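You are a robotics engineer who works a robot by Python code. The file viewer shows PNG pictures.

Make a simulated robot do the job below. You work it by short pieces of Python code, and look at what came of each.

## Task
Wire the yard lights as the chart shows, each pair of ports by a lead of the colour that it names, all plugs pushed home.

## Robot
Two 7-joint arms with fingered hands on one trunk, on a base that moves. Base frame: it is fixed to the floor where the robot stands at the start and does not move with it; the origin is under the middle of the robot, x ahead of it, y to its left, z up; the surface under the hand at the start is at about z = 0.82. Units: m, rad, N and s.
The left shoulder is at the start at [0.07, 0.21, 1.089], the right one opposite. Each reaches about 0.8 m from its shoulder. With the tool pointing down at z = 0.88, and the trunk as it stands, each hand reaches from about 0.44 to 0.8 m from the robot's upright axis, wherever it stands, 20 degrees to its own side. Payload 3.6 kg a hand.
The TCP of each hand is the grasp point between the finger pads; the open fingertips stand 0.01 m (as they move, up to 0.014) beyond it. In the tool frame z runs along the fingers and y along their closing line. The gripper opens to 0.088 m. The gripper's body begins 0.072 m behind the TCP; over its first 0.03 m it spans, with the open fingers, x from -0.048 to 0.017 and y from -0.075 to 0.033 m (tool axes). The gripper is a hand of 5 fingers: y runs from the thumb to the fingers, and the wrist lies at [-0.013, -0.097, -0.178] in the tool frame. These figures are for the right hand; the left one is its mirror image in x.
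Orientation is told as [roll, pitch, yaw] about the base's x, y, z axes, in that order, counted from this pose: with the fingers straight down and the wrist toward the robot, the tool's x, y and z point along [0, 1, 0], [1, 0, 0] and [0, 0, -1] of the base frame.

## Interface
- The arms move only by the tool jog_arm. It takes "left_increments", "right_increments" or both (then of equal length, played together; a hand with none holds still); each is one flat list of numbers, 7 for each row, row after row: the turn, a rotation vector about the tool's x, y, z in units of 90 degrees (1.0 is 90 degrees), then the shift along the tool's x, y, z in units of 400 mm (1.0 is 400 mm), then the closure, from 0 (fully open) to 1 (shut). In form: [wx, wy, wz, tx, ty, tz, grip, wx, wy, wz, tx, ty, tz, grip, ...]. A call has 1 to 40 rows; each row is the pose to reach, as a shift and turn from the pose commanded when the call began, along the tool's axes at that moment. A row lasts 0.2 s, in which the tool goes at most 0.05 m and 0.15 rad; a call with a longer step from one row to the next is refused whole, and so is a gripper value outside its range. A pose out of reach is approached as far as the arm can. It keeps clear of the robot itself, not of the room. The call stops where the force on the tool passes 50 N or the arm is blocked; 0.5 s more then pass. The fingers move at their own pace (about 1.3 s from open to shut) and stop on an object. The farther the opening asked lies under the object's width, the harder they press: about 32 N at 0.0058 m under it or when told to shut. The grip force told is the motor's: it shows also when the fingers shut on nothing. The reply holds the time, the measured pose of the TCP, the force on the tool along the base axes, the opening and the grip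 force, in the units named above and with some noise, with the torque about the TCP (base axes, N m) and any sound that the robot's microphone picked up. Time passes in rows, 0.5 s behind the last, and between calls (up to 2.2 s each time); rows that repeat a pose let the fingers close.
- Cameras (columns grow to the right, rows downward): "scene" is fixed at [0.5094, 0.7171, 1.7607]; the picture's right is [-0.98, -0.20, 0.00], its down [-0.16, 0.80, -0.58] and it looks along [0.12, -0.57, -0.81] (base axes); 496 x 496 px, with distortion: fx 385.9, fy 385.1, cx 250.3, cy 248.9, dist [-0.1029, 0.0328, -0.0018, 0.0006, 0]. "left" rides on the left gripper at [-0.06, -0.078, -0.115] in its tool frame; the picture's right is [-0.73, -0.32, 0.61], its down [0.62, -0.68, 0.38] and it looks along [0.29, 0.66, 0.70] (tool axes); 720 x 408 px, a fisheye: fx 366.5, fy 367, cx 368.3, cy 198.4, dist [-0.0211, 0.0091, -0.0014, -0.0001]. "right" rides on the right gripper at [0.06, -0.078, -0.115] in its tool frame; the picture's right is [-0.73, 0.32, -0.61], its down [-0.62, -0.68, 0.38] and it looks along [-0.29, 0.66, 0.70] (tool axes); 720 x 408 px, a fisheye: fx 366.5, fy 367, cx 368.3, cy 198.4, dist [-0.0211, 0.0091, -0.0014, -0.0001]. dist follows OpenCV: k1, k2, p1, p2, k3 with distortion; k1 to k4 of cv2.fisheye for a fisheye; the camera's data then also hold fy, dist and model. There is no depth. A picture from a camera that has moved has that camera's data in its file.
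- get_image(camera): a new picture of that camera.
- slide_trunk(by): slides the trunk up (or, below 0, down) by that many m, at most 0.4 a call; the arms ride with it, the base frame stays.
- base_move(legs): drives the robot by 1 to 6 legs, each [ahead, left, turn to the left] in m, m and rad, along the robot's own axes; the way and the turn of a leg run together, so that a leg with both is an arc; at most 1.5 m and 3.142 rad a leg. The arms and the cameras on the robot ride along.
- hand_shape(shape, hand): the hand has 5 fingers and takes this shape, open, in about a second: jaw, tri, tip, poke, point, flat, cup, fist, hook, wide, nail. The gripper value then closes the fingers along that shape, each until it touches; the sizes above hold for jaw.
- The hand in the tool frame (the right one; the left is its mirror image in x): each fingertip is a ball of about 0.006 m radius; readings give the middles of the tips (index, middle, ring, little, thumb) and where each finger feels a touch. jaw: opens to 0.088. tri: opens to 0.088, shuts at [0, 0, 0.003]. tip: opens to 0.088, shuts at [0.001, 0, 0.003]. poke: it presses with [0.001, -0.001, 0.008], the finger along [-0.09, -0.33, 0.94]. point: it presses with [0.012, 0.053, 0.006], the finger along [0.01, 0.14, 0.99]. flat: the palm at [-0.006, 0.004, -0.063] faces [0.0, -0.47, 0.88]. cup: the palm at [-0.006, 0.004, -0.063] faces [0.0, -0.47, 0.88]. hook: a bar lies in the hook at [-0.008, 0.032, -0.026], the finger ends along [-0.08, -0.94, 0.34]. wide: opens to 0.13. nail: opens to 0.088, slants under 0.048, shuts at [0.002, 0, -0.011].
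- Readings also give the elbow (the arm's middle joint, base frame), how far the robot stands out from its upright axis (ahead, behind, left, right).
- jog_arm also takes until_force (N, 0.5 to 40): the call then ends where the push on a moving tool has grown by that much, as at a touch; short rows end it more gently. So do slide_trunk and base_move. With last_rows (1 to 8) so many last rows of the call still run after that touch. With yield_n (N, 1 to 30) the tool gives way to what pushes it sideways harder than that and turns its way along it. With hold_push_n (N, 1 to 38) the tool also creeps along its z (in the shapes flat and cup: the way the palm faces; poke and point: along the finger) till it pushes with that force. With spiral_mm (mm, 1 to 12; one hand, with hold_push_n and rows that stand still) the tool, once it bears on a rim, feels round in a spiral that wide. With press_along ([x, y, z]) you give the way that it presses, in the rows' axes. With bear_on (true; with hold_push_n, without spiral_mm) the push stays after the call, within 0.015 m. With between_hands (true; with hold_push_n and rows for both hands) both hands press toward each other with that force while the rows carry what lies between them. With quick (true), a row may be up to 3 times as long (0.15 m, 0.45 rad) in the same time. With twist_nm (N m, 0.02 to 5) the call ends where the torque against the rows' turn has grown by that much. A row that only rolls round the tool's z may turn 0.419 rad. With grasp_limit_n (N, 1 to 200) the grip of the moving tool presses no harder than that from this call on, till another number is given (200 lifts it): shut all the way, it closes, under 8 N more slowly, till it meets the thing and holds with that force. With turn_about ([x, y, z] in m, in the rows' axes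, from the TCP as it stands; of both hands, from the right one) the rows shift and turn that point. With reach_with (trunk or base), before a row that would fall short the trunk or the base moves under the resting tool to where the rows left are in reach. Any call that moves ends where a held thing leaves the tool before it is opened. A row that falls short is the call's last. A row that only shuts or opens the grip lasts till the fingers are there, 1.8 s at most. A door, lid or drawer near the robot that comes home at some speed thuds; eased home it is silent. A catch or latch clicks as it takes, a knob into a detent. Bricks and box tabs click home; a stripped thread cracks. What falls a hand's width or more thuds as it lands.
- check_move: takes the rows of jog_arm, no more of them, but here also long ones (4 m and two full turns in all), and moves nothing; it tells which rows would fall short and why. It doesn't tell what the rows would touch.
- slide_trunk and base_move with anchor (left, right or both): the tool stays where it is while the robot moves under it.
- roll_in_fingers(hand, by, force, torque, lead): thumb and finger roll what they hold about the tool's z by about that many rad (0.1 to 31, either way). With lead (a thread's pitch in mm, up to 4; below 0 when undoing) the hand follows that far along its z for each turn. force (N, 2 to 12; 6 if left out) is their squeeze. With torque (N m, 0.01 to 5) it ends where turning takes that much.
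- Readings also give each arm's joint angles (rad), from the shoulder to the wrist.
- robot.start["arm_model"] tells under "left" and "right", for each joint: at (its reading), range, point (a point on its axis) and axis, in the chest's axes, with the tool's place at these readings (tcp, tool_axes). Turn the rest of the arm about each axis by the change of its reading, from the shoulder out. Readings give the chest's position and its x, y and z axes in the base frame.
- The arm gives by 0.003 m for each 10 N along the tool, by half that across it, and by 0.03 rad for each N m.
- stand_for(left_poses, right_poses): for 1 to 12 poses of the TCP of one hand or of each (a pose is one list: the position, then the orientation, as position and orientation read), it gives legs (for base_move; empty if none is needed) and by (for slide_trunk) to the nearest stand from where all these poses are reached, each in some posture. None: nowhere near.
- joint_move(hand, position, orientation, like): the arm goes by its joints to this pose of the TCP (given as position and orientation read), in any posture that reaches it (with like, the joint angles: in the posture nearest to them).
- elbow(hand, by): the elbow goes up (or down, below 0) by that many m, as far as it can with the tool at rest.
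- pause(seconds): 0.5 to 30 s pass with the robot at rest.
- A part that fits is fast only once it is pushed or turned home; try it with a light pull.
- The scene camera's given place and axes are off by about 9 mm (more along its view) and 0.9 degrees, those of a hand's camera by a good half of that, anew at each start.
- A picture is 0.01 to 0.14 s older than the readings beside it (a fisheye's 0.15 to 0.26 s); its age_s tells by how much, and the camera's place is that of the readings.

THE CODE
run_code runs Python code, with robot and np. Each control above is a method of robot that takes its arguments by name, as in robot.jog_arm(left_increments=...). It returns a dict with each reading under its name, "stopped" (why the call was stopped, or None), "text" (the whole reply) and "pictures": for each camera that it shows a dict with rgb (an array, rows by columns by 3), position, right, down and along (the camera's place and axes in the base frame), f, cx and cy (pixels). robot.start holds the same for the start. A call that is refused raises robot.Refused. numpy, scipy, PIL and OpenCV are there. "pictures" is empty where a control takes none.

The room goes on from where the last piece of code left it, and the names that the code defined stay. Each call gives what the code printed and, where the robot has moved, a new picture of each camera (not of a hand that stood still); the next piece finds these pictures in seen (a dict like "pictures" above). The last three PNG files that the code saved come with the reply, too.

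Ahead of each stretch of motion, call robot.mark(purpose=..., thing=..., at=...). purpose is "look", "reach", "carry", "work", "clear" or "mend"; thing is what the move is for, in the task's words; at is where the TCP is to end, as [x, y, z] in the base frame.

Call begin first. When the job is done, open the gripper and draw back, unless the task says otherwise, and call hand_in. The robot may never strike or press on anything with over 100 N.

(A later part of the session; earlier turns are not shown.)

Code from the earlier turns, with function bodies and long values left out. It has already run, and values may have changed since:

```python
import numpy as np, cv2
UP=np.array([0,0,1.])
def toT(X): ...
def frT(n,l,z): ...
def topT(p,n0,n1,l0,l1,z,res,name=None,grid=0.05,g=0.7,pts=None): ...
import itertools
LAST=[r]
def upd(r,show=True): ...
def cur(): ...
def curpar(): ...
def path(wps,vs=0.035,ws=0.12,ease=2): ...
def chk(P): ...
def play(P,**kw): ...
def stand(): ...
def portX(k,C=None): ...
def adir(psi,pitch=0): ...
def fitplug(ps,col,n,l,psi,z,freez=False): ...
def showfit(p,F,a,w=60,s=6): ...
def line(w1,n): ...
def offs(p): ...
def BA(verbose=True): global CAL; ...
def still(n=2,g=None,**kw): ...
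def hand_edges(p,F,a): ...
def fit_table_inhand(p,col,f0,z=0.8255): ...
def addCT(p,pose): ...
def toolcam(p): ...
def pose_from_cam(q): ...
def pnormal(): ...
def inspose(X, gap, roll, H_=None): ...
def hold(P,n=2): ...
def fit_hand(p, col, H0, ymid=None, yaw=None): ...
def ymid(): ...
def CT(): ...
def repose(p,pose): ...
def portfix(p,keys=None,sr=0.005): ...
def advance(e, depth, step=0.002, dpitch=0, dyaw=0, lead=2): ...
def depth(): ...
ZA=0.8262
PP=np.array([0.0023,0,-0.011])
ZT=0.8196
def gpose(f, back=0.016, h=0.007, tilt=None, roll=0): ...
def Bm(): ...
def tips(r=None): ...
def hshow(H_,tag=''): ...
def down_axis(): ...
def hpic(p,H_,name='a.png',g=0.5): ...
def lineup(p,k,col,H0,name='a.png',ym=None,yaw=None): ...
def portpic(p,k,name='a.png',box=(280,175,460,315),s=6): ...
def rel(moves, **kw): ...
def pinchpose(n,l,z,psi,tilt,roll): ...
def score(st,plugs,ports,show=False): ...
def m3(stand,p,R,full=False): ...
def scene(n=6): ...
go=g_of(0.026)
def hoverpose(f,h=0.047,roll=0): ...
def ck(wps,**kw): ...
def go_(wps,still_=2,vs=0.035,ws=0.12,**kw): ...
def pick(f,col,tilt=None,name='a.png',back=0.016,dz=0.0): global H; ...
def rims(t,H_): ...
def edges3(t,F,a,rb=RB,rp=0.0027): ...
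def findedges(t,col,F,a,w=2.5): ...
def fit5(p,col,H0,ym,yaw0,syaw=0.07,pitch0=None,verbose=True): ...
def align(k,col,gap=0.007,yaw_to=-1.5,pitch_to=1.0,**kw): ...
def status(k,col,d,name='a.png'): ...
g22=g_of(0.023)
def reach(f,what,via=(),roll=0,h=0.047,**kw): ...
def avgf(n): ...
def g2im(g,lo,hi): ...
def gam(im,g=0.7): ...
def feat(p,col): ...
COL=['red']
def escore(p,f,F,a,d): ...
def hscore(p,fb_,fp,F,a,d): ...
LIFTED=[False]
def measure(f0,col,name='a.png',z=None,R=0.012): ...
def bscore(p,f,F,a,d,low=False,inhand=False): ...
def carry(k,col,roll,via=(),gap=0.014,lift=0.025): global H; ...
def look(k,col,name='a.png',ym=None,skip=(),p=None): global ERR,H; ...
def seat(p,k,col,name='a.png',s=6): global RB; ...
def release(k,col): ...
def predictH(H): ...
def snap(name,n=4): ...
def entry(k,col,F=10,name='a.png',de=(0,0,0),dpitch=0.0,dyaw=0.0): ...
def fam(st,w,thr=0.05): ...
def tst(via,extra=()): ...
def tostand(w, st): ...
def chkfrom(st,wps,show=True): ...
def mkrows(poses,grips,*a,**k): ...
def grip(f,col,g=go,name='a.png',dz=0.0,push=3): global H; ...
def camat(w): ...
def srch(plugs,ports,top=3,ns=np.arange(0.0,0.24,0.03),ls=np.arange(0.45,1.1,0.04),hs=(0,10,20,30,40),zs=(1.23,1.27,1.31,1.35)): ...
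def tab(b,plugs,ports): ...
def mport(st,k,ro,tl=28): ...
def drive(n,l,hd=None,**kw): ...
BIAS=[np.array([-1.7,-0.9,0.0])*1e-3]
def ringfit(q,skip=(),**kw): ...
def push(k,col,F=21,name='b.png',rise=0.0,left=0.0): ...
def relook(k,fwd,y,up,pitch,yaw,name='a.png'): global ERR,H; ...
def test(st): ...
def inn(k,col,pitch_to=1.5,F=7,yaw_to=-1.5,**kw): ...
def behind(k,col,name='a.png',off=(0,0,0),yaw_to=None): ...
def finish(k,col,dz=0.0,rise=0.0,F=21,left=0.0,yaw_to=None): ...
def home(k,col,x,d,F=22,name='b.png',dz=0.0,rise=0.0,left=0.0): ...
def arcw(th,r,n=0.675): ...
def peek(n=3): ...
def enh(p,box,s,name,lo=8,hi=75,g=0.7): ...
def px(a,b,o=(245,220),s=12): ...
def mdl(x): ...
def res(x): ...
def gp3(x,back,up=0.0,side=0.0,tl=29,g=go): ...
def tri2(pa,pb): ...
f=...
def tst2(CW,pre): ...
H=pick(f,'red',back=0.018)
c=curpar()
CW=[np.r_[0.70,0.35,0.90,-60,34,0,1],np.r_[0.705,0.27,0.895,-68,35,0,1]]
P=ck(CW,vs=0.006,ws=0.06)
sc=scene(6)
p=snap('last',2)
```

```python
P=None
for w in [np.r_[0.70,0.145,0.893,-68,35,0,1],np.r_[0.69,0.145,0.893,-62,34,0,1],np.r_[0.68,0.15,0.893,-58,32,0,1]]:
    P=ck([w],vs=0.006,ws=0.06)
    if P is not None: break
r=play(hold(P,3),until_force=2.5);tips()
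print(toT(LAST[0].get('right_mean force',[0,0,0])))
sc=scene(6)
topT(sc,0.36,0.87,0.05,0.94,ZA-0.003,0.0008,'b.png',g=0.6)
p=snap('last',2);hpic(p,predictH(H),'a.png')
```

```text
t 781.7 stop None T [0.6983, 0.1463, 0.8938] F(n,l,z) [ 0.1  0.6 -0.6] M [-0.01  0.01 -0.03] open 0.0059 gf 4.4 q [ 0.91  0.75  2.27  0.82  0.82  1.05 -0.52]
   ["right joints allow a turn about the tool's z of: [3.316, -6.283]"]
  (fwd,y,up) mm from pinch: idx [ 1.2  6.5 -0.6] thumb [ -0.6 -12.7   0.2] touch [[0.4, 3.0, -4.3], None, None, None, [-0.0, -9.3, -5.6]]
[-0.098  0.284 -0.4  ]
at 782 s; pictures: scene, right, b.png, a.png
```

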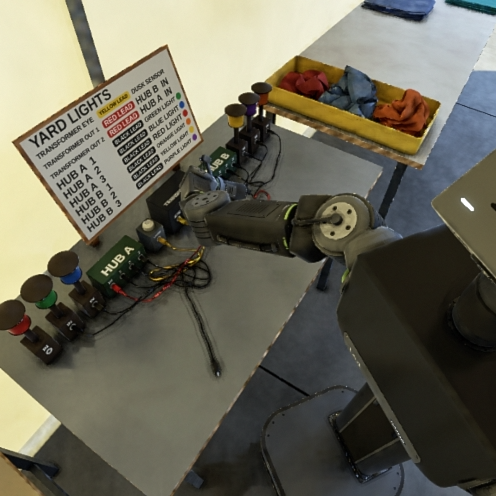

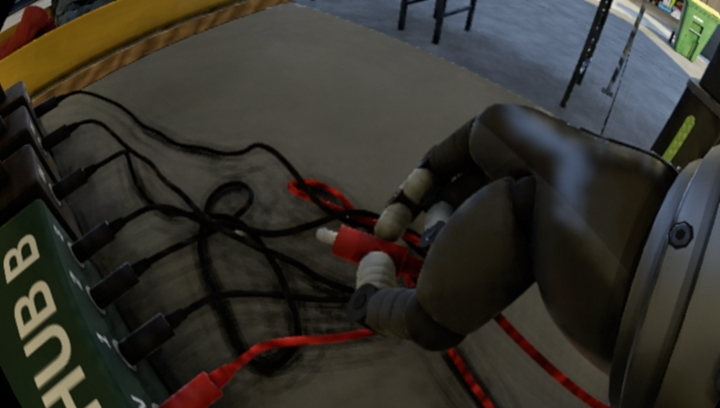

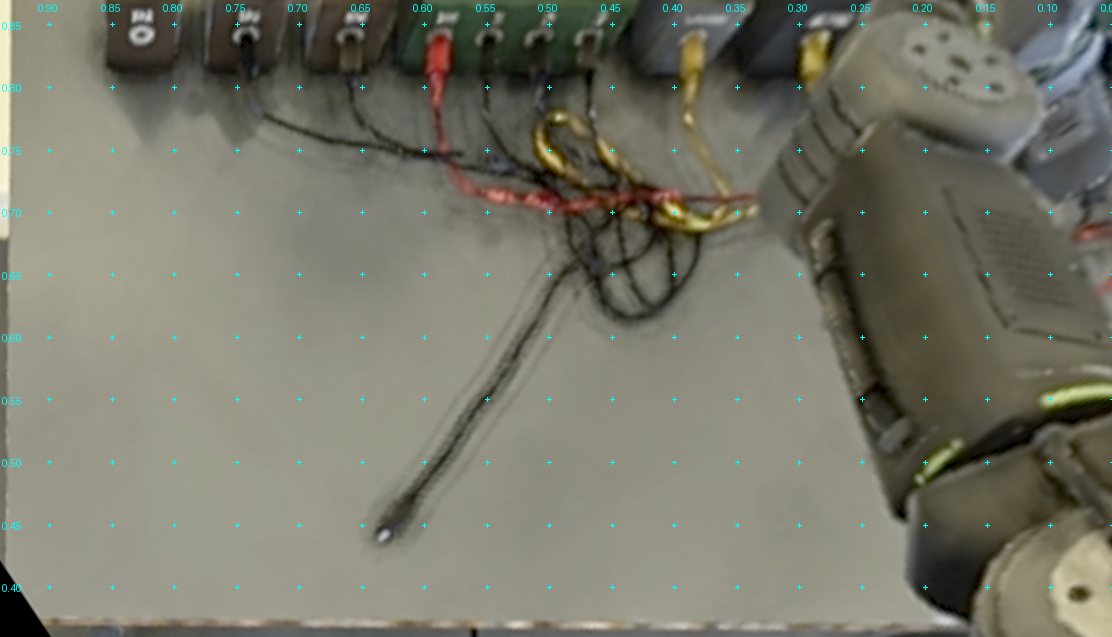

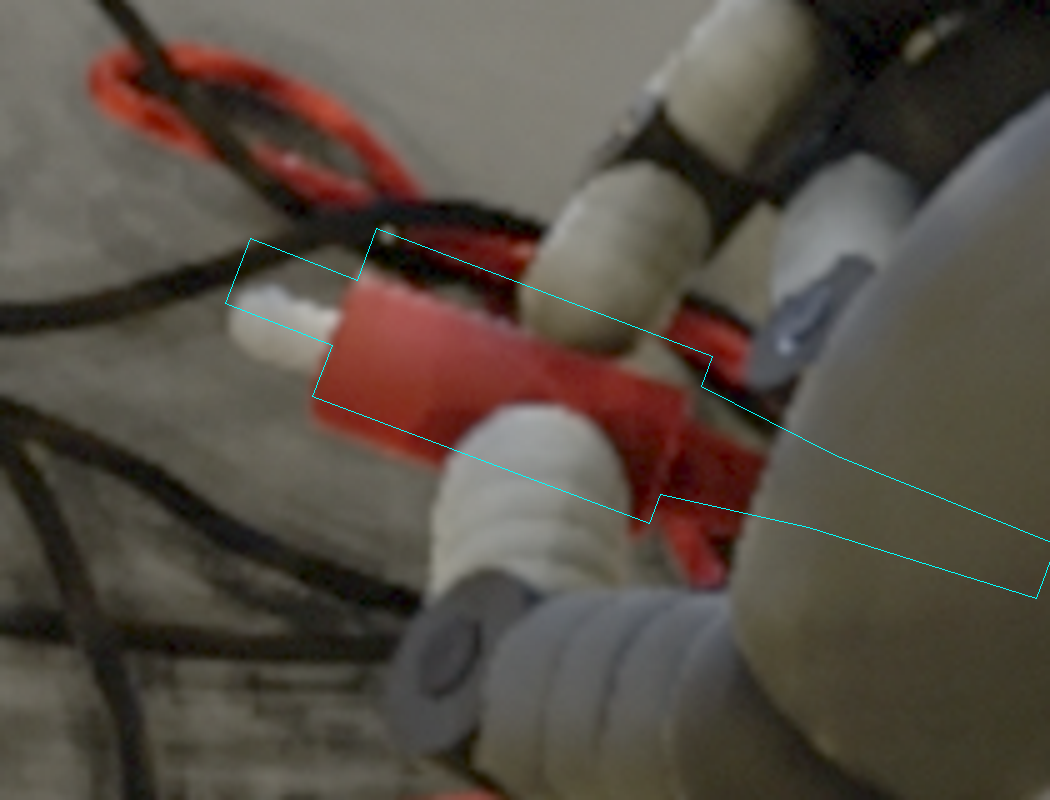

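```python
robot.mark(purpose='mend',thing='red lead plug, set down to grip it anew',at=frT(0.60,0.19,0.82).tolist())
W=[np.r_[0.65,0.17,0.868,-58,32,0,1],np.r_[0.605,0.19,0.836,-48,29,0,1]]
P=ck(W,vs=0.022,ws=0.1)
if P is None:
    W=[np.r_[0.66,0.16,0.868,-62,33,0,1],np.r_[0.62,0.17,0.836,-55,30,0,1]];P=ck(W,vs=0.022,ws=0.1)
r=play(P);tips()
w=curpar();w[2]-=0.02
r=play(path([w],vs=0.004,ease=0),until_force=2.0);tips();print('pinch height %.1f'%((cur()[0][2]+(cur()[1]@PP)[2]-ZT)*1000))
```

```text
t 784.1 stop None T [0.6041, 0.1898, 0.8353] F(n,l,z) [-0.1 -0.  -0.2] M [ 0.02 -0.05 -0.02] open 0.005 gf 3.9 q [ 1.08  0.51  2.48  1.44  0.92  0.38 -0.98]
   ["right joints allow a turn about the tool's z of: [2.094, -6.283]"]
  (fwd,y,up) mm from pinch: idx [ 0.2  6.4 -0.1] thumb [ -0.6 -12.7   0.2] touch [[0.7, 2.9, -5.5], None, None, None, [1.0, -9.2, -7.4]]
t 786.2 stop stopped in row 6 (right hand): the force on the tool changed by as much as was asked; the commanded pose now lies on the row's line, as far along as the tool got T [0.6067, 0.1895, 0.822] F(n,l,z) [ 0.2 -0.3  0.2] M [ 0.04 -0.02 -0.01] open 0.0055 gf 6.0 q [ 1.03  0.5   2.49  1.39  0.92  0.41 -0.94]
   ["right joints allow a turn about the tool's z of: [2.094, -6.283]", "stopped in row 6 (right hand): the force on the tool changed by as much as was asked; the commanded pose now lies on the row's line, as far along as the tool got"]
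  (fwd,y,up) mm from pinch: idx [ 0.2  6.4 -0.1] thumb [ -1.7 -13.6   1. ] touch [[0.8, 2.7, -4.3], None, None, None, [-0.4, -8.5, -5.7]]
pinch height 13.1
at 786 s; pictures: scene, right
```

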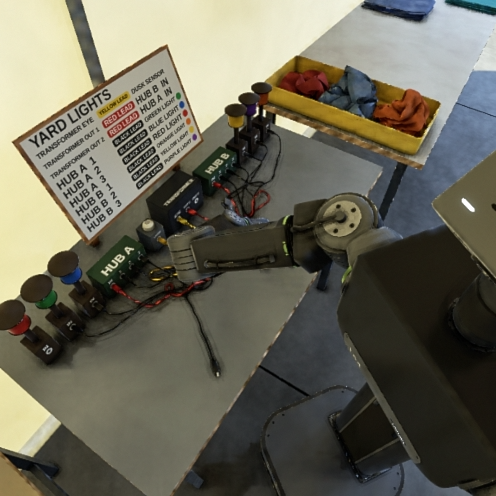

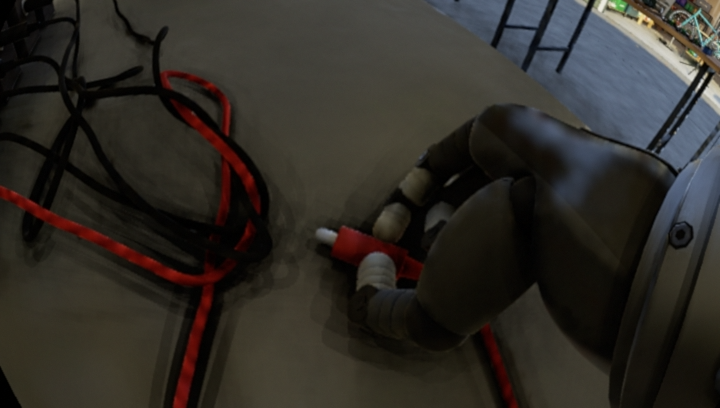

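```python
r=rel([(0,0,0,g22)]*2);tips()
c=curpar();p0,R0_=cur();G=toT(p0+R0_@PP)
f0=np.r_[G[:2]+toT(0.018*adir(c[3])+0.003*np.cross(UP,adir(c[3])))[:2],c[3]]
f=measure(f0,'red',R=0.006);print(f0,c)
TILT=c[4];print(gpose(f,h=0.0105,back=0.018))
```

```text
t 788.2 stop None T [0.6064, 0.1895, 0.8222] F(n,l,z) [-0.4  0.5  0.7] M [ 0.01  0.04 -0.01] open 0.0238 gf 0.0 q [ 1.03  0.5   2.49  1.39  0.92  0.41 -0.94]
   ["right joints allow a turn about the tool's z of: [2.094, -6.283]"]
  (fwd,y,up) mm from pinch: idx [ 0.2 18.6  0.7] thumb [ -0.6 -17.7   0.2] touch None
plug [0.6138, 0.1815, -35.137, 0.8262] score 0.10
[  0.618   0.181 -48.282] [  0.606   0.189   0.822 -48.282  29.335  -0.286   0.739]
[  0.602   0.19    0.819 -35.137  29.335   0.      0.705]
at 788 s; pictures: scene, right, a.png
```

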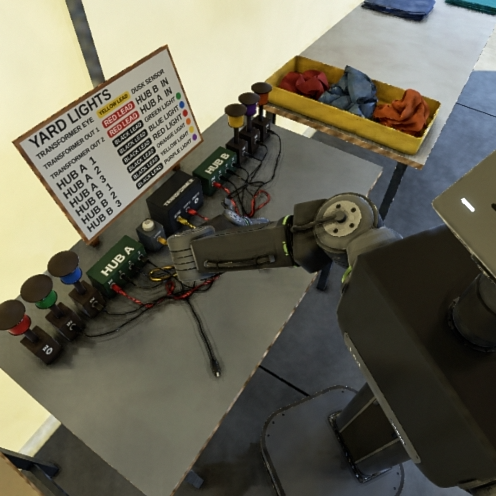

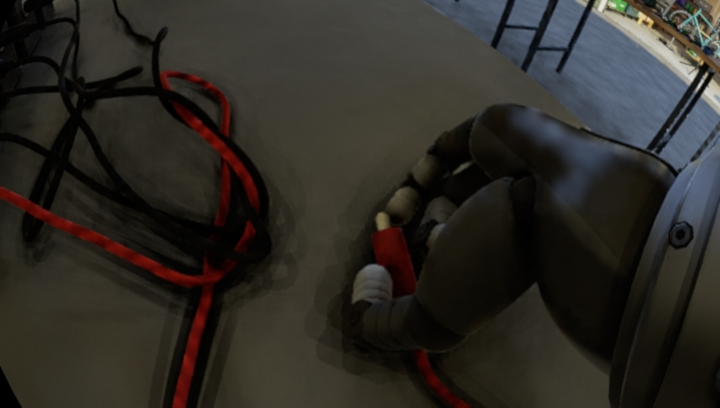

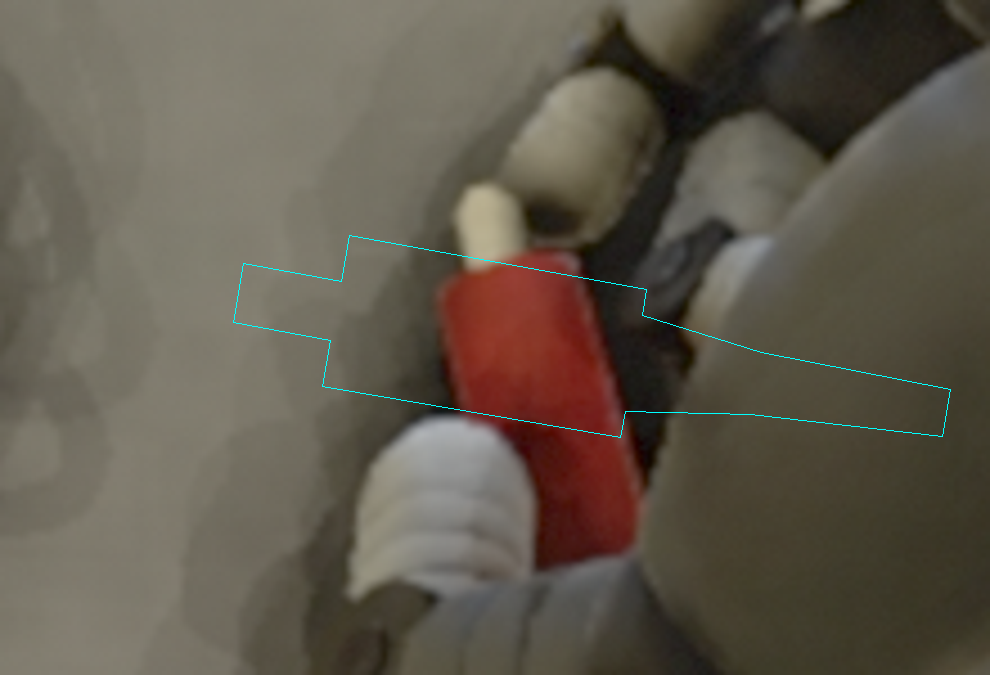

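```python
f=measure(np.r_[G[0]-0.004,G[1]-0.002,-112.],'red',R=0.008)
TILT=29
c=curpar();c[2]+=0.025;c[6]=go
for ps in (-85,-95,-105,-115):
    ff=np.r_[f[:2],ps]
    P=path([c,hoverpose(ff),gpose(ff,h=0.005,back=0.018)],vs=0.04,ws=0.15);print(ps,chk(P)['text'].split('\n')[0][:200])
```

```text
plug [0.5972, 0.1861, -111.8286, 0.8262] score 0.26
-85 every row is in reach
-95 every row is in reach
-105 right hand would fall short: row 11 (row 11: joint 3, 6 at its end (1 is at the shoulder); short by 0.014 m and 0.0 rad; another posture of the arm reaches the last pose; with reach_with the robot loo
-115 right hand would fall short: row 9, 10, 11, 12 (row 9: joint 3, 6 at its end (1 is at the shoulder); short by 0.004 m and 0.087 rad; the last pose is in reach with the trunk moved by -0.15 m; with rea
at 788 s; pictures: scene, a.png
```

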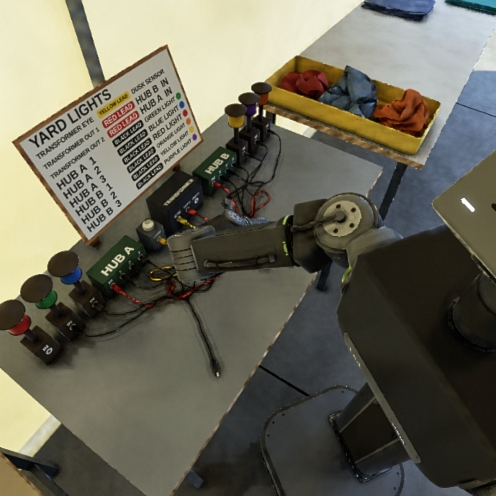

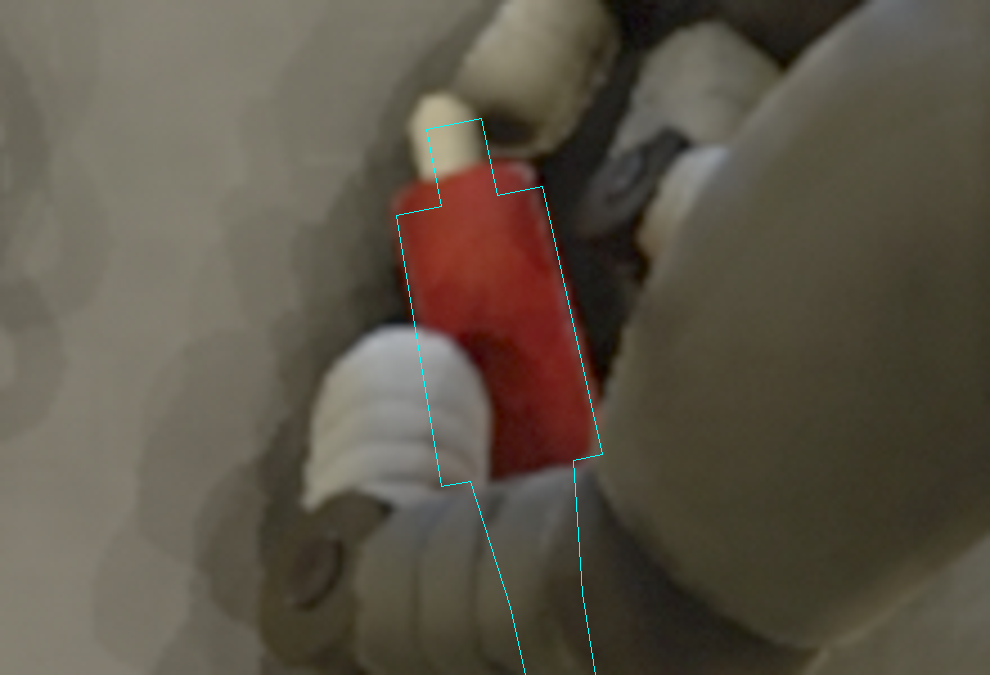

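```python
TILT=28
ff=np.r_[f[:2],-98.]
c=curpar();c[2]+=0.025
reach(ff,'red lead plug (for OUT 2)',via=[c[:6]])
f=measure(np.r_[f[:2],-112.],'red',R=0.016)
sc=scene(6)
topT(sc,0.45,0.87,0.05,0.8,ZA-0.003,0.0007,'b.png',g=0.6)
```

```text
t 790.7 stop None T [0.6093, 0.2331, 0.8564] F(n,l,z) [ 0.3  0.2 -0.1] M [0.   0.   0.01] open 0.0257 gf 0.0 q [ 1.    0.68  2.39  0.96  0.92  1.32 -0.28]
   ["right joints allow a turn about the tool's z of: [2.618, -5.061]"]
plug [0.5933, 0.193, -114.4844, 0.8262] score 0.54
at 791 s; pictures: scene, right, a.png, b.png
```

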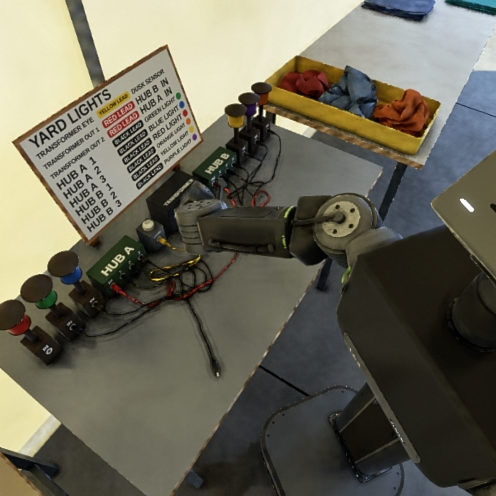

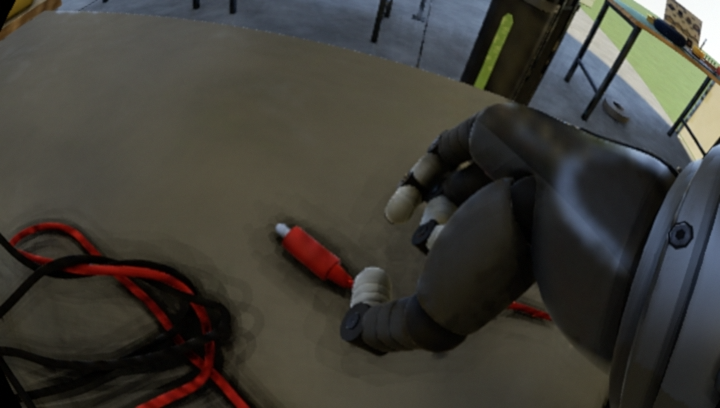

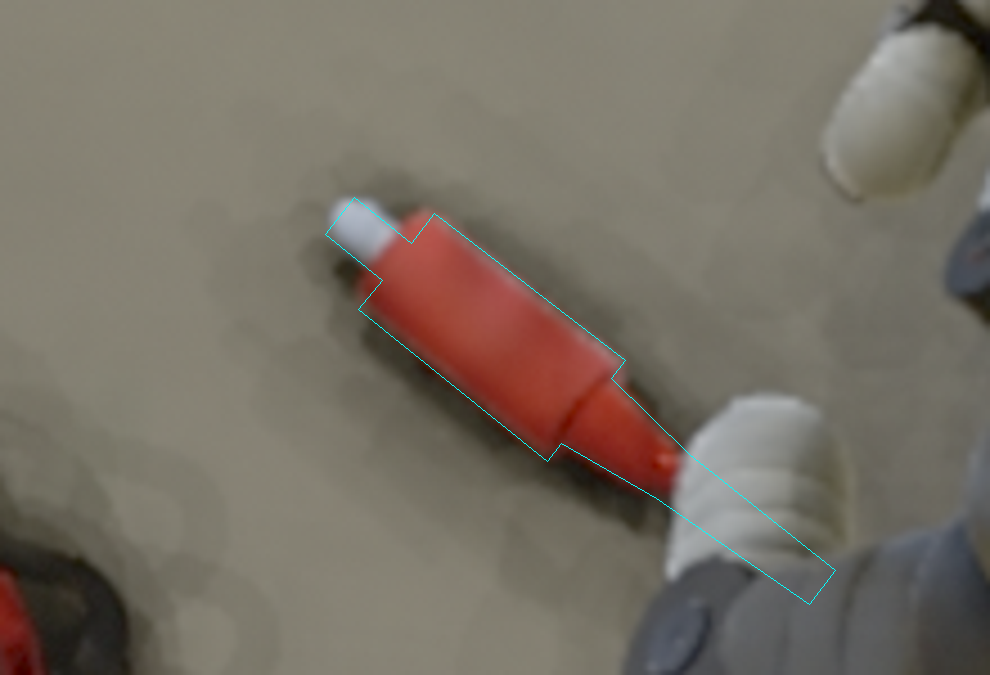

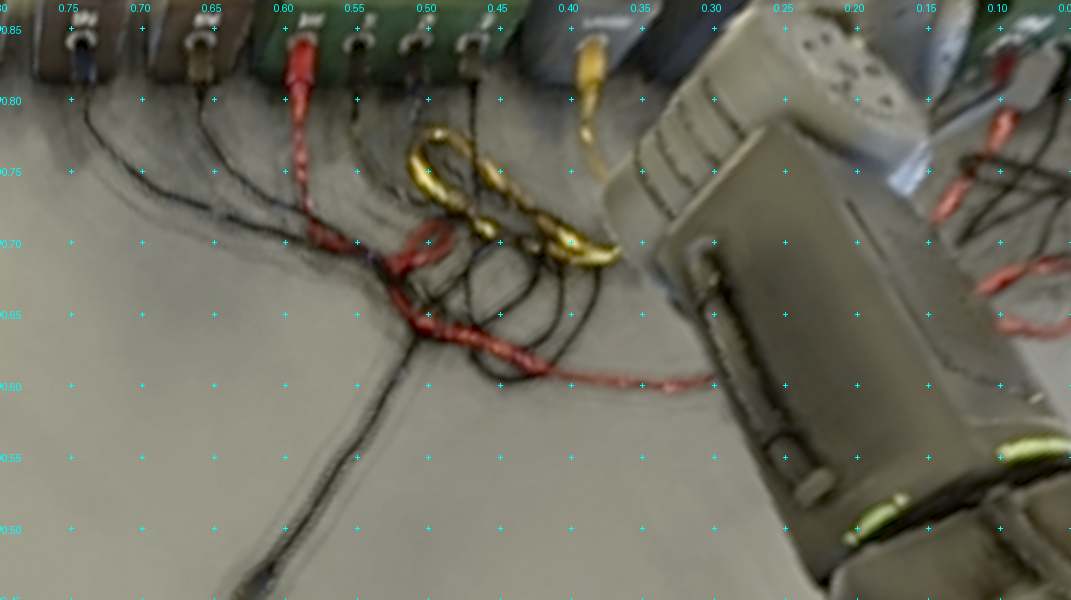

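```python
st=stand()
for dz in (0,-0.03):
  for tl in (25,28):
    for ps in (-104,-109,-114):
        TILT=tl
        G_=f[:2]-toT(0.018*adir(f[2]))[:2];ff=np.r_[G_+toT(0.018*adir(ps))[:2],ps]
        wg=gpose(ff,h=0.004,back=0.018);w1=wg.copy();w1[2]+=0.02
        W=[tostand(w,st[:3]+(st[3]+dz,)) for w in (w1,wg)]
        print(dz,tl,ps,chk(path(W,vs=0.04,ws=0.15))['text'].split('\n')[0][:120])
```

```text
0 25 -104 every row is in reach
0 25 -109 right hand would fall short: row 3, 4 (row 3: joint 3, 6 at its end (1 is at the shoulder); short by 0.013 m and 0.035 r
0 25 -114 right hand would fall short: row 3, 4, 5 (row 3: joint 3, 6 at its end (1 is at the shoulder); short by 0.006 m and 0.05
0 28 -104 every row is in reach
0 28 -109 right hand would fall short: row 3, 4 (row 3: joint 3, 6 at its end (1 is at the shoulder); short by 0.013 m and 0.035 r
0 28 -114 right hand would fall short: row 3, 4, 5 (row 3: joint 3, 6 at its end (1 is at the shoulder); short by 0.007 m and 0.05
-0.03 25 -104 every row is in reach
-0.03 25 -109 every row is in reach
-0.03 25 -114 right hand would fall short: row 4, 5 (row 4: joint 3, 6 at its end (1 is at the shoulder); short by 0.011 m and 0.052 r
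-0.03 28 -104 every row is in reach
-0.03 28 -109 every row is in reach
-0.03 28 -114 right hand would fall short: row 4, 5 (row 4: joint 3, 6 at its end (1 is at the shoulder); short by 0.011 m and 0.052 r
at 791 s; pictures: scene
```

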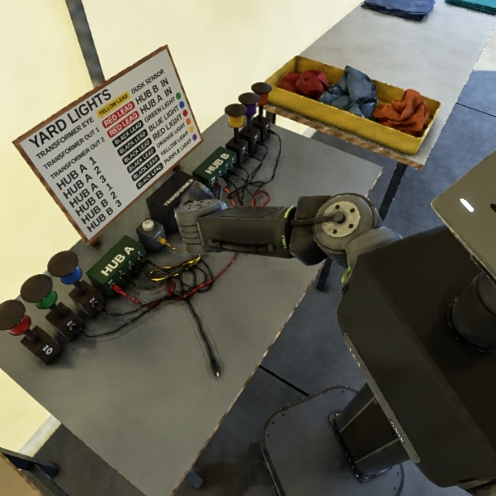

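```python
TILT=28;ps=-106
G_=f[:2]-toT(0.018*adir(f[2]))[:2];ff=np.r_[G_+toT(0.018*adir(ps))[:2],ps]
r=upd(robot.slide_trunk(by=-0.02))
LIM=8;LIFTED[0]=False
H=pick(ff,'red',back=0.018)
```

```text
t 791.6 stop None T [0.6101, 0.2336, 0.8378] F(n,l,z) [ 1.   1.1 -0.8] M [-0.01 -0.01  0.02] open 0.0257 gf 0.1 q [ 1.01  0.68  2.39  0.96  0.92  1.31 -0.28]
t 793.1 stop None T [0.5978, 0.2047, 0.817] F(n,l,z) [ 0.2 -0.3  0.6] M [-0.02 -0.02 -0.02] open 0.0258 gf 0.0 q [ 0.81  0.79  2.52  0.75  0.98  1.41 -0.15]
   ["right joints allow a turn about the tool's z of: [2.618, -5.585]"]
t 794.7 stop None T [0.5977, 0.2051, 0.8165] F(n,l,z) [-0.6  0.4  1.8] M [-0.   -0.02  0.01] open 0.0122 gf 3.6 q [ 0.81  0.79  2.52  0.75  0.98  1.41 -0.15]
   ["right joints allow a turn about the tool's z of: [2.618, -5.585]"]
  (fwd,y,up) mm from pinch: idx [ 0.8  9.7 -1.4] thumb [ -0.2 -13.2  -1. ] touch [[0.4, 9.0, -3.3], None, None, None, [-0.8, -9.8, -3.7]]
  pinch height 7.7
on table front (fwd,y,up) [16.   3.4 -1.1] at tips [ 0.  -0.8 -1.1] pitch 0.2 yaw 14.7 score 0.75
at 795 s; pictures: scene, right, left, a.png
```

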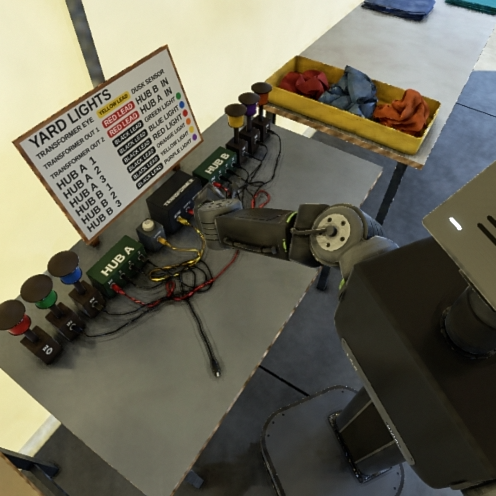

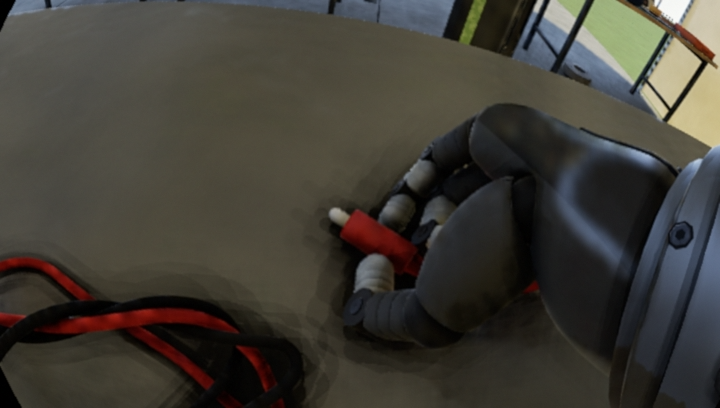

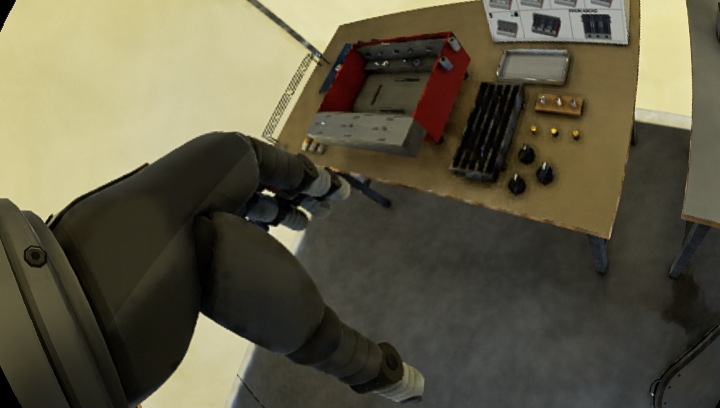

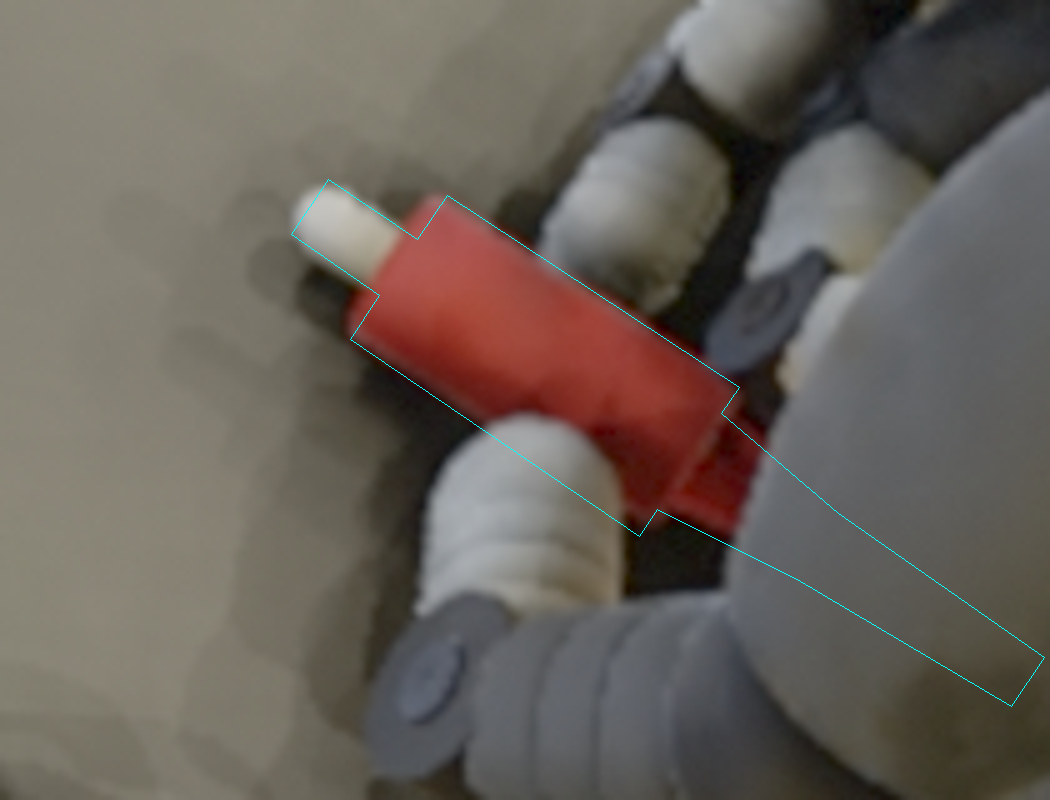

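```python
r=rel([(0,0,0.0012,1.0)]*4,grasp_limit_n=10);tips();print('  pinch height %.1f'%((cur()[0][2]+(cur()[1]@PP)[2]-ZT)*1000))
p=snap('last',3)
q,F,a,sc_=fit_table_inhand(p,'red',np.r_[f[:2],-118],ZA);tp,tR=pose_from_cam(q);H={'F':tR.T@(F-tp),'a':tR.T@a,'s':sc_};hshow(H,'on table');hpic(p,H,'a.png')
```

```text
t 795.6 stop None T [0.5984, 0.2073, 0.8172] F(n,l,z) [ 0.3  0.6 -0.8] M [-0.    0.03 -0.01] open 0.0083 gf 4.7 q [ 0.82  0.79  2.52  0.75  0.98  1.41 -0.15]
   ["right joints allow a turn about the tool's z of: [2.618, -5.585]"]
  (fwd,y,up) mm from pinch: idx [ 1.6  9.1 -0.3] thumb [ -0.5 -12.5   0.7] touch [[1.9, 4.6, 0.5], None, None, None, [-0.4, -7.8, 1.2]]
  pinch height 8.4
on table front (fwd,y,up) [16.3  0.7 -1.8] at tips [ 0.  -0.9 -1.8] pitch 0.1 yaw 5.6 score 0.74
at 796 s; pictures: scene, right, a.png
```

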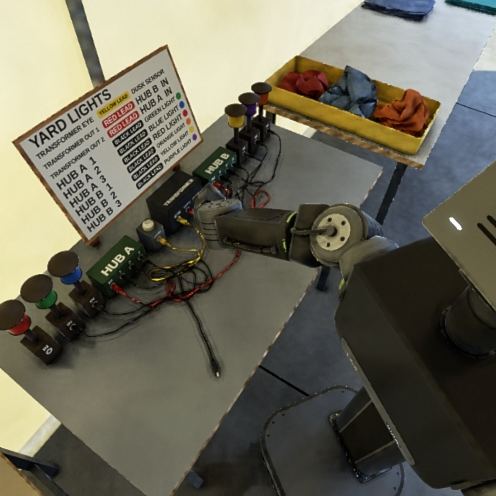

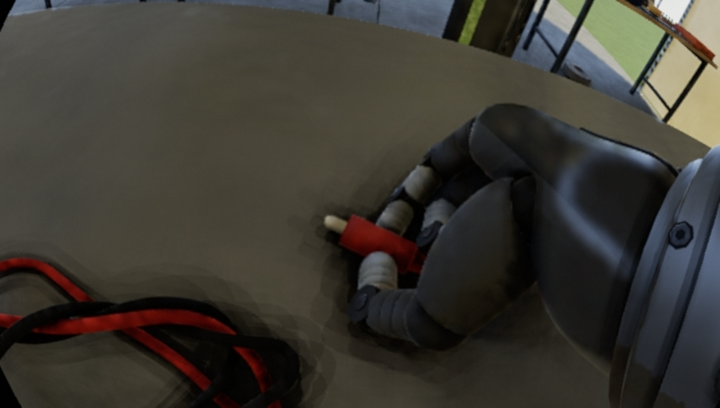

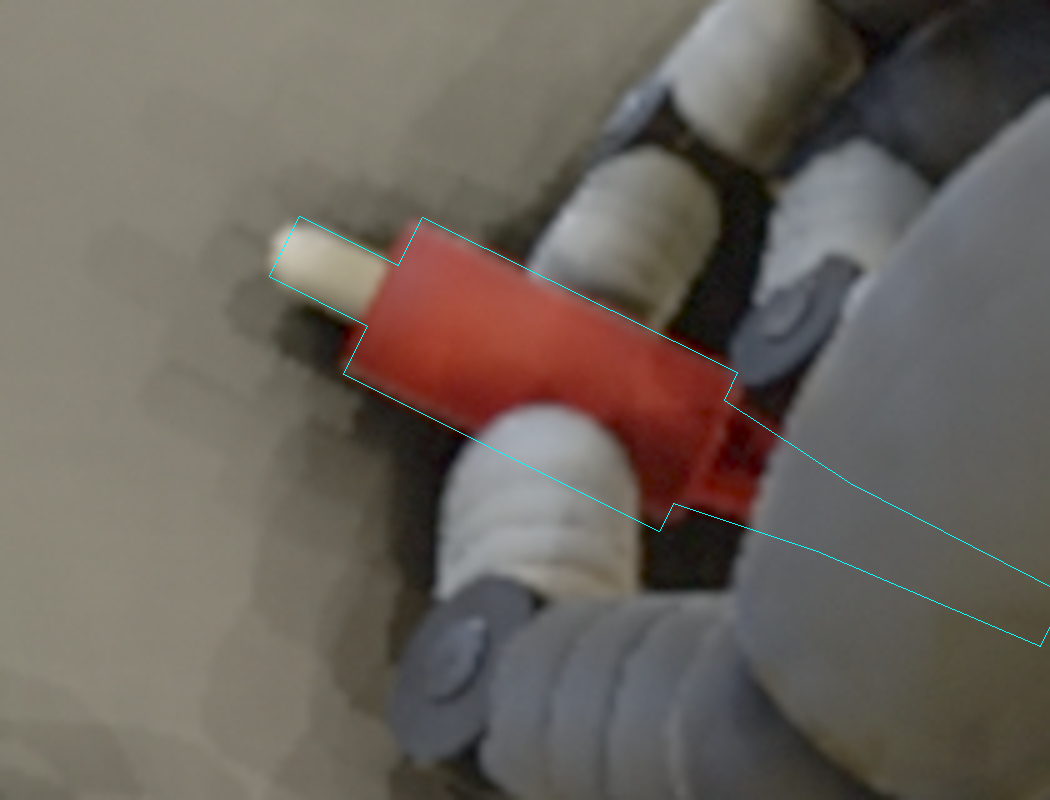

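```python
via=[(0.63,0.175,0.872,-88,29,0),(0.68,0.175,0.885,-50,29,6),(0.725,0.21,0.872,-10,27,17)]
Hp=predictH(H);w=inspose(portX('o2'),0.014,20,Hp);print(w)
c=curpar();c[2]+=0.025
P=path([c]+[np.r_[v,1] for v in via]+[w,w+np.array([0.025,0,0,8,-3,0,0])],vs=0.05,ws=0.15);t=chk(P)['text'].split('\n')[0];print(t[:200])
if t.startswith('every'):
    ERR=carry('o2','red',20,via=via)
```

```text
[ 0.774  0.225  0.856  0.251 25.042 20.021  1.   ]
right hand would fall short: row 15, 16, 17 (row 15: joint 3, 7 at its end (1 is at the shoulder); short by 0.009 m and 0.035 rad; another posture of the arm reaches the last pose; with reach_with the
at 796 s; pictures: scene
```

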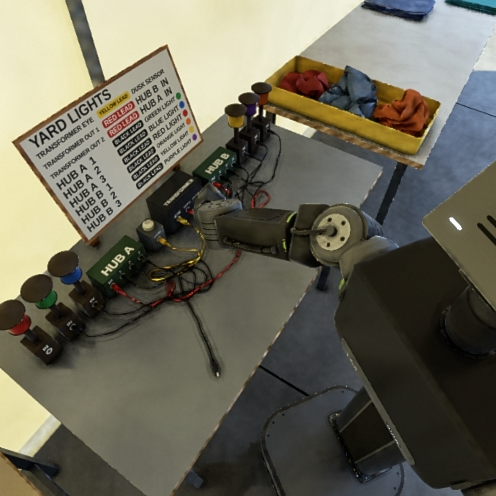

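```python
good=[]
for (t1,r1,t2,r2) in itertools.product((22,29,38),(-10,6,22),(20,27,36),(0,17)):
    via=[(0.63,0.175,0.872,-88,29,0),(0.68,0.175,0.885,-50,t1,r1),(0.725,0.21,0.875,-12,t2,r2)]
    P=path([c]+[np.r_[v,1] for v in via]+[w,w+np.array([0.025,0,0,8,-3,0,0])],vs=0.035,ws=0.11);t=chk(P)['text'].split('\n')[0]
    if t.startswith('every'): good.append((t1,r1,t2,r2))
print(good)
```

```text
[(22, -10, 27, 0), (22, -10, 36, 0), (22, 6, 27, 0), (22, 6, 36, 0), (22, 22, 27, 0), (22, 22, 36, 0), (29, -10, 27, 0), (29, -10, 36, 0), (29, 6, 27, 0), (29, 6, 36, 0), (29, 22, 27, 0), (29, 22, 36, 0), (38, -10, 27, 0), (38, -10, 36, 0), (38, 6, 27, 0), (38, 6, 36, 0), (38, 22, 27, 0), (38, 22, 36, 0)]
at 796 s; pictures: scene
```

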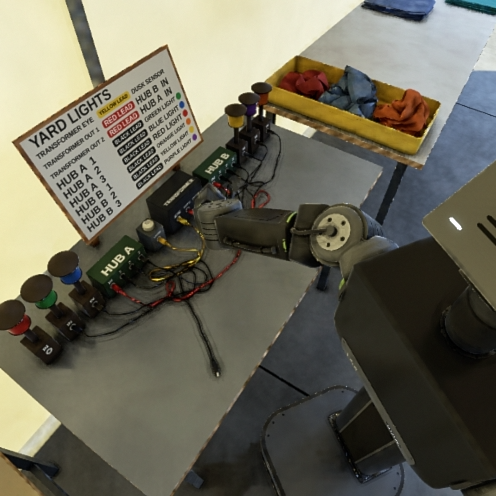

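```python
via=[(0.63,0.175,0.872,-88,29,0),(0.675,0.175,0.885,-50,30,0),(0.715,0.21,0.877,-10,34,0)]
BIAS[0]=np.array([-0.0008,0.0005,-0.0002])
ERR=carry('o2','red',20,via=via)
```

```text
26 right hand would fall short: row 25, 26 (row 25: joint 3 at its end (1 is at the shoulder); short by 0.007 m and 0.0 rad; another posture of the arm reaches the last pose; with reach_with the robot looks for a place from which the rows are in reach)
Traceback (most recent call last):
  File "code294", line 4, in <module>
    ERR=carry('o2','red',20,via=via)
  File "code75", line 12, in carry
    go_([w1]+[np.r_[v,1.0] for v in via]+[w2,w],vs=0.028,ws=0.10);tips();LIFTED[0]=True
    ~~~^^^^^^^^^^^^^^^^^^^^^^^^^^^^^^^^^^^^^^^^^^^^^^^^^^^^^^^^^^
  File "code60", line 8, in go_
    if P is None: raise RuntimeError('path not in reach')
                  ^^^^^^^^^^^^^^^^^^^^^^^^^^^^^^^^^^^^^^^
RuntimeError: path not in reach
at 796 s; pictures: scene
```

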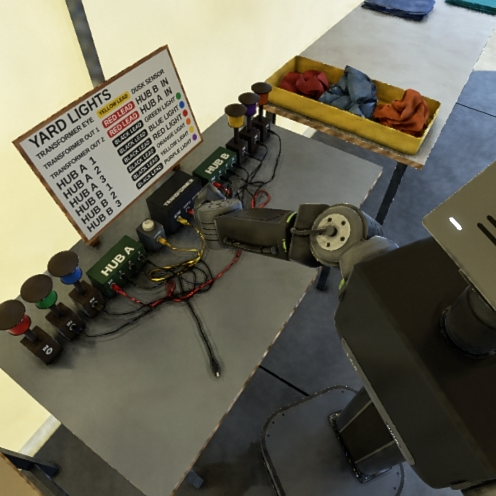

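```python
c=curpar();c[2]+=0.025
go_([c]+[np.r_[v,1.0] for v in via],vs=0.028,ws=0.10,still_=0);tips();LIFTED[0]=True
print(toT(LAST[0]['right_elbow']))
r=upd(robot.elbow(hand='right',by=-0.06));tips();print(toT(LAST[0]['right_elbow']))
w=inspose(portX('o2'),0.014,20);w2=w.copy();w2[0]-=0.02;w2[2]+=0.004
for dp,dt in ((0,0),(10,-3),(-5,-3)):
    print(ck([w2,w,w+np.array([0.025,0,0,dp,dt,0,0])],vs=0.028,ws=0.1) is not None)
```

```text
t 800.0 stop None T [0.713, 0.2092, 0.8738] F(n,l,z) [ 0.3 -0.2  1. ] M [ 0.01 -0.01 -0.01] open 0.0091 gf 4.5 q [ 1.49  0.79  2.56  1.58  0.62 -0.34 -1.53]
   ["right joints allow a turn about the tool's z of: [4.887, -5.76]"]
  (fwd,y,up) mm from pinch: idx [0.7 8.4 0.8] thumb [ -0.6 -13.3   1.1] touch [[0.2, 4.3, 0.7], None, None, None, [-0.9, -8.2, 0.6]]
[0.579 0.494 1.251]
t 801.6 stop None T [0.7149, 0.2093, 0.8747] F(n,l,z) [ 0.1  0.4 -0.4] M [ 0.02  0.02 -0.02] open 0.0091 gf 4.1 q [ 1.27  0.56  2.4   1.58 -0.12 -0.25 -0.48]
  (fwd,y,up) mm from pinch: idx [0.7 8.4 0.8] thumb [ -0.6 -13.3   1.1] touch [[0.9, 5.4, 0.2], None, None, None, [-0.8, -8.0, 1.4]]
[0.557 0.545 1.198]
True
True
True
at 802 s; pictures: scene, right
```

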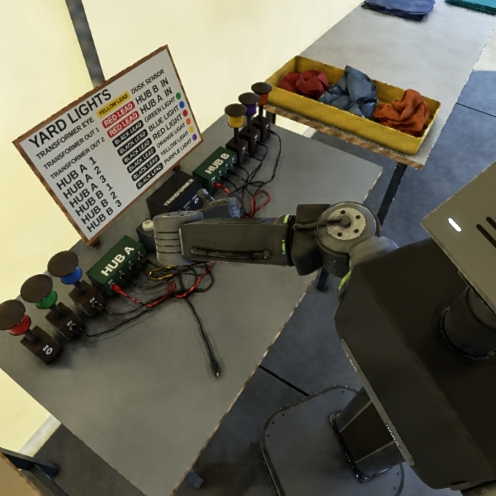

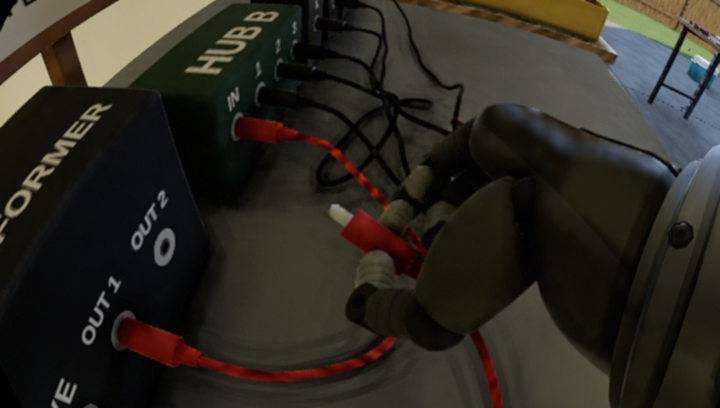

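```python
def inhand(col,name='a.png',n=8):
    COL[0]=col;B=Bm();p=snap('last',n)
    ym=0.6*ymid()+0.4*-0.003;ft=LAST[0]['right_fingertips'];d=B@(np.array(ft[0])-ft[4]);yw=-0.65*d[0]/d[1]
    out=[]
    for pt,y_ in ((5,5),(15,10),(22,3)):
        a_=np.array([1,np.tan(np.radians(y_)),np.tan(np.radians(pt))]);a_/=np.linalg.norm(a_)
        H0_={'F':PP+B.T@(np.array([0,ym,0.0005])+0.0165*a_),'a':B.T@a_,'s':1}
        Hh=fit_hand(p,col,H0_,ymid=ym,yaw=np.radians(y_));hshow(Hh,'fit');Hh=fit5(p,col,Hh,ym,np.radians(y_),0.25);out.append(Hh)
    Hh=max(out,key=lambda h:h['s']);hshow(Hh,'best');hpic(p,Hh,name);return Hh
Hn=inhand('red')
```

```text
fit front (fwd,y,up) [15.3 -0.7  5.3] at tips [ 0.  -2.  -0.2] pitch 19.5 yaw 4.8 score 0.75
  fit5 fwd 15.9 y -1.9 up 0.4 pitch 13.6(0.5) yaw 8.0(0.4) dr -0.44 dl -0.09 cost 3 edges 0.89
fit front (fwd,y,up) [16.   0.8  3.6] at tips [ 0.  -2.1 -0.2] pitch 13.2 yaw 10.0 score 0.76
  fit5 fwd 15.9 y -1.9 up 0.4 pitch 13.3(0.5) yaw 8.2(0.4) dr -0.44 dl -0.09 cost 2 edges 0.89
fit front (fwd,y,up) [15.  -1.2  5.9] at tips [ 0.  -2.  -0.1] pitch 21.6 yaw 3.0 score 0.73
  fit5 fwd 15.9 y -1.9 up 0.4 pitch 13.7(0.5) yaw 8.0(0.4) dr -0.44 dl -0.08 cost 3 edges 0.89
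best front (fwd,y,up) [15.9  0.4  4.2] at tips [ 0.  -1.9  0.4] pitch 13.2 yaw 8.0 score 0.89
at 802 s; pictures: a.png
```

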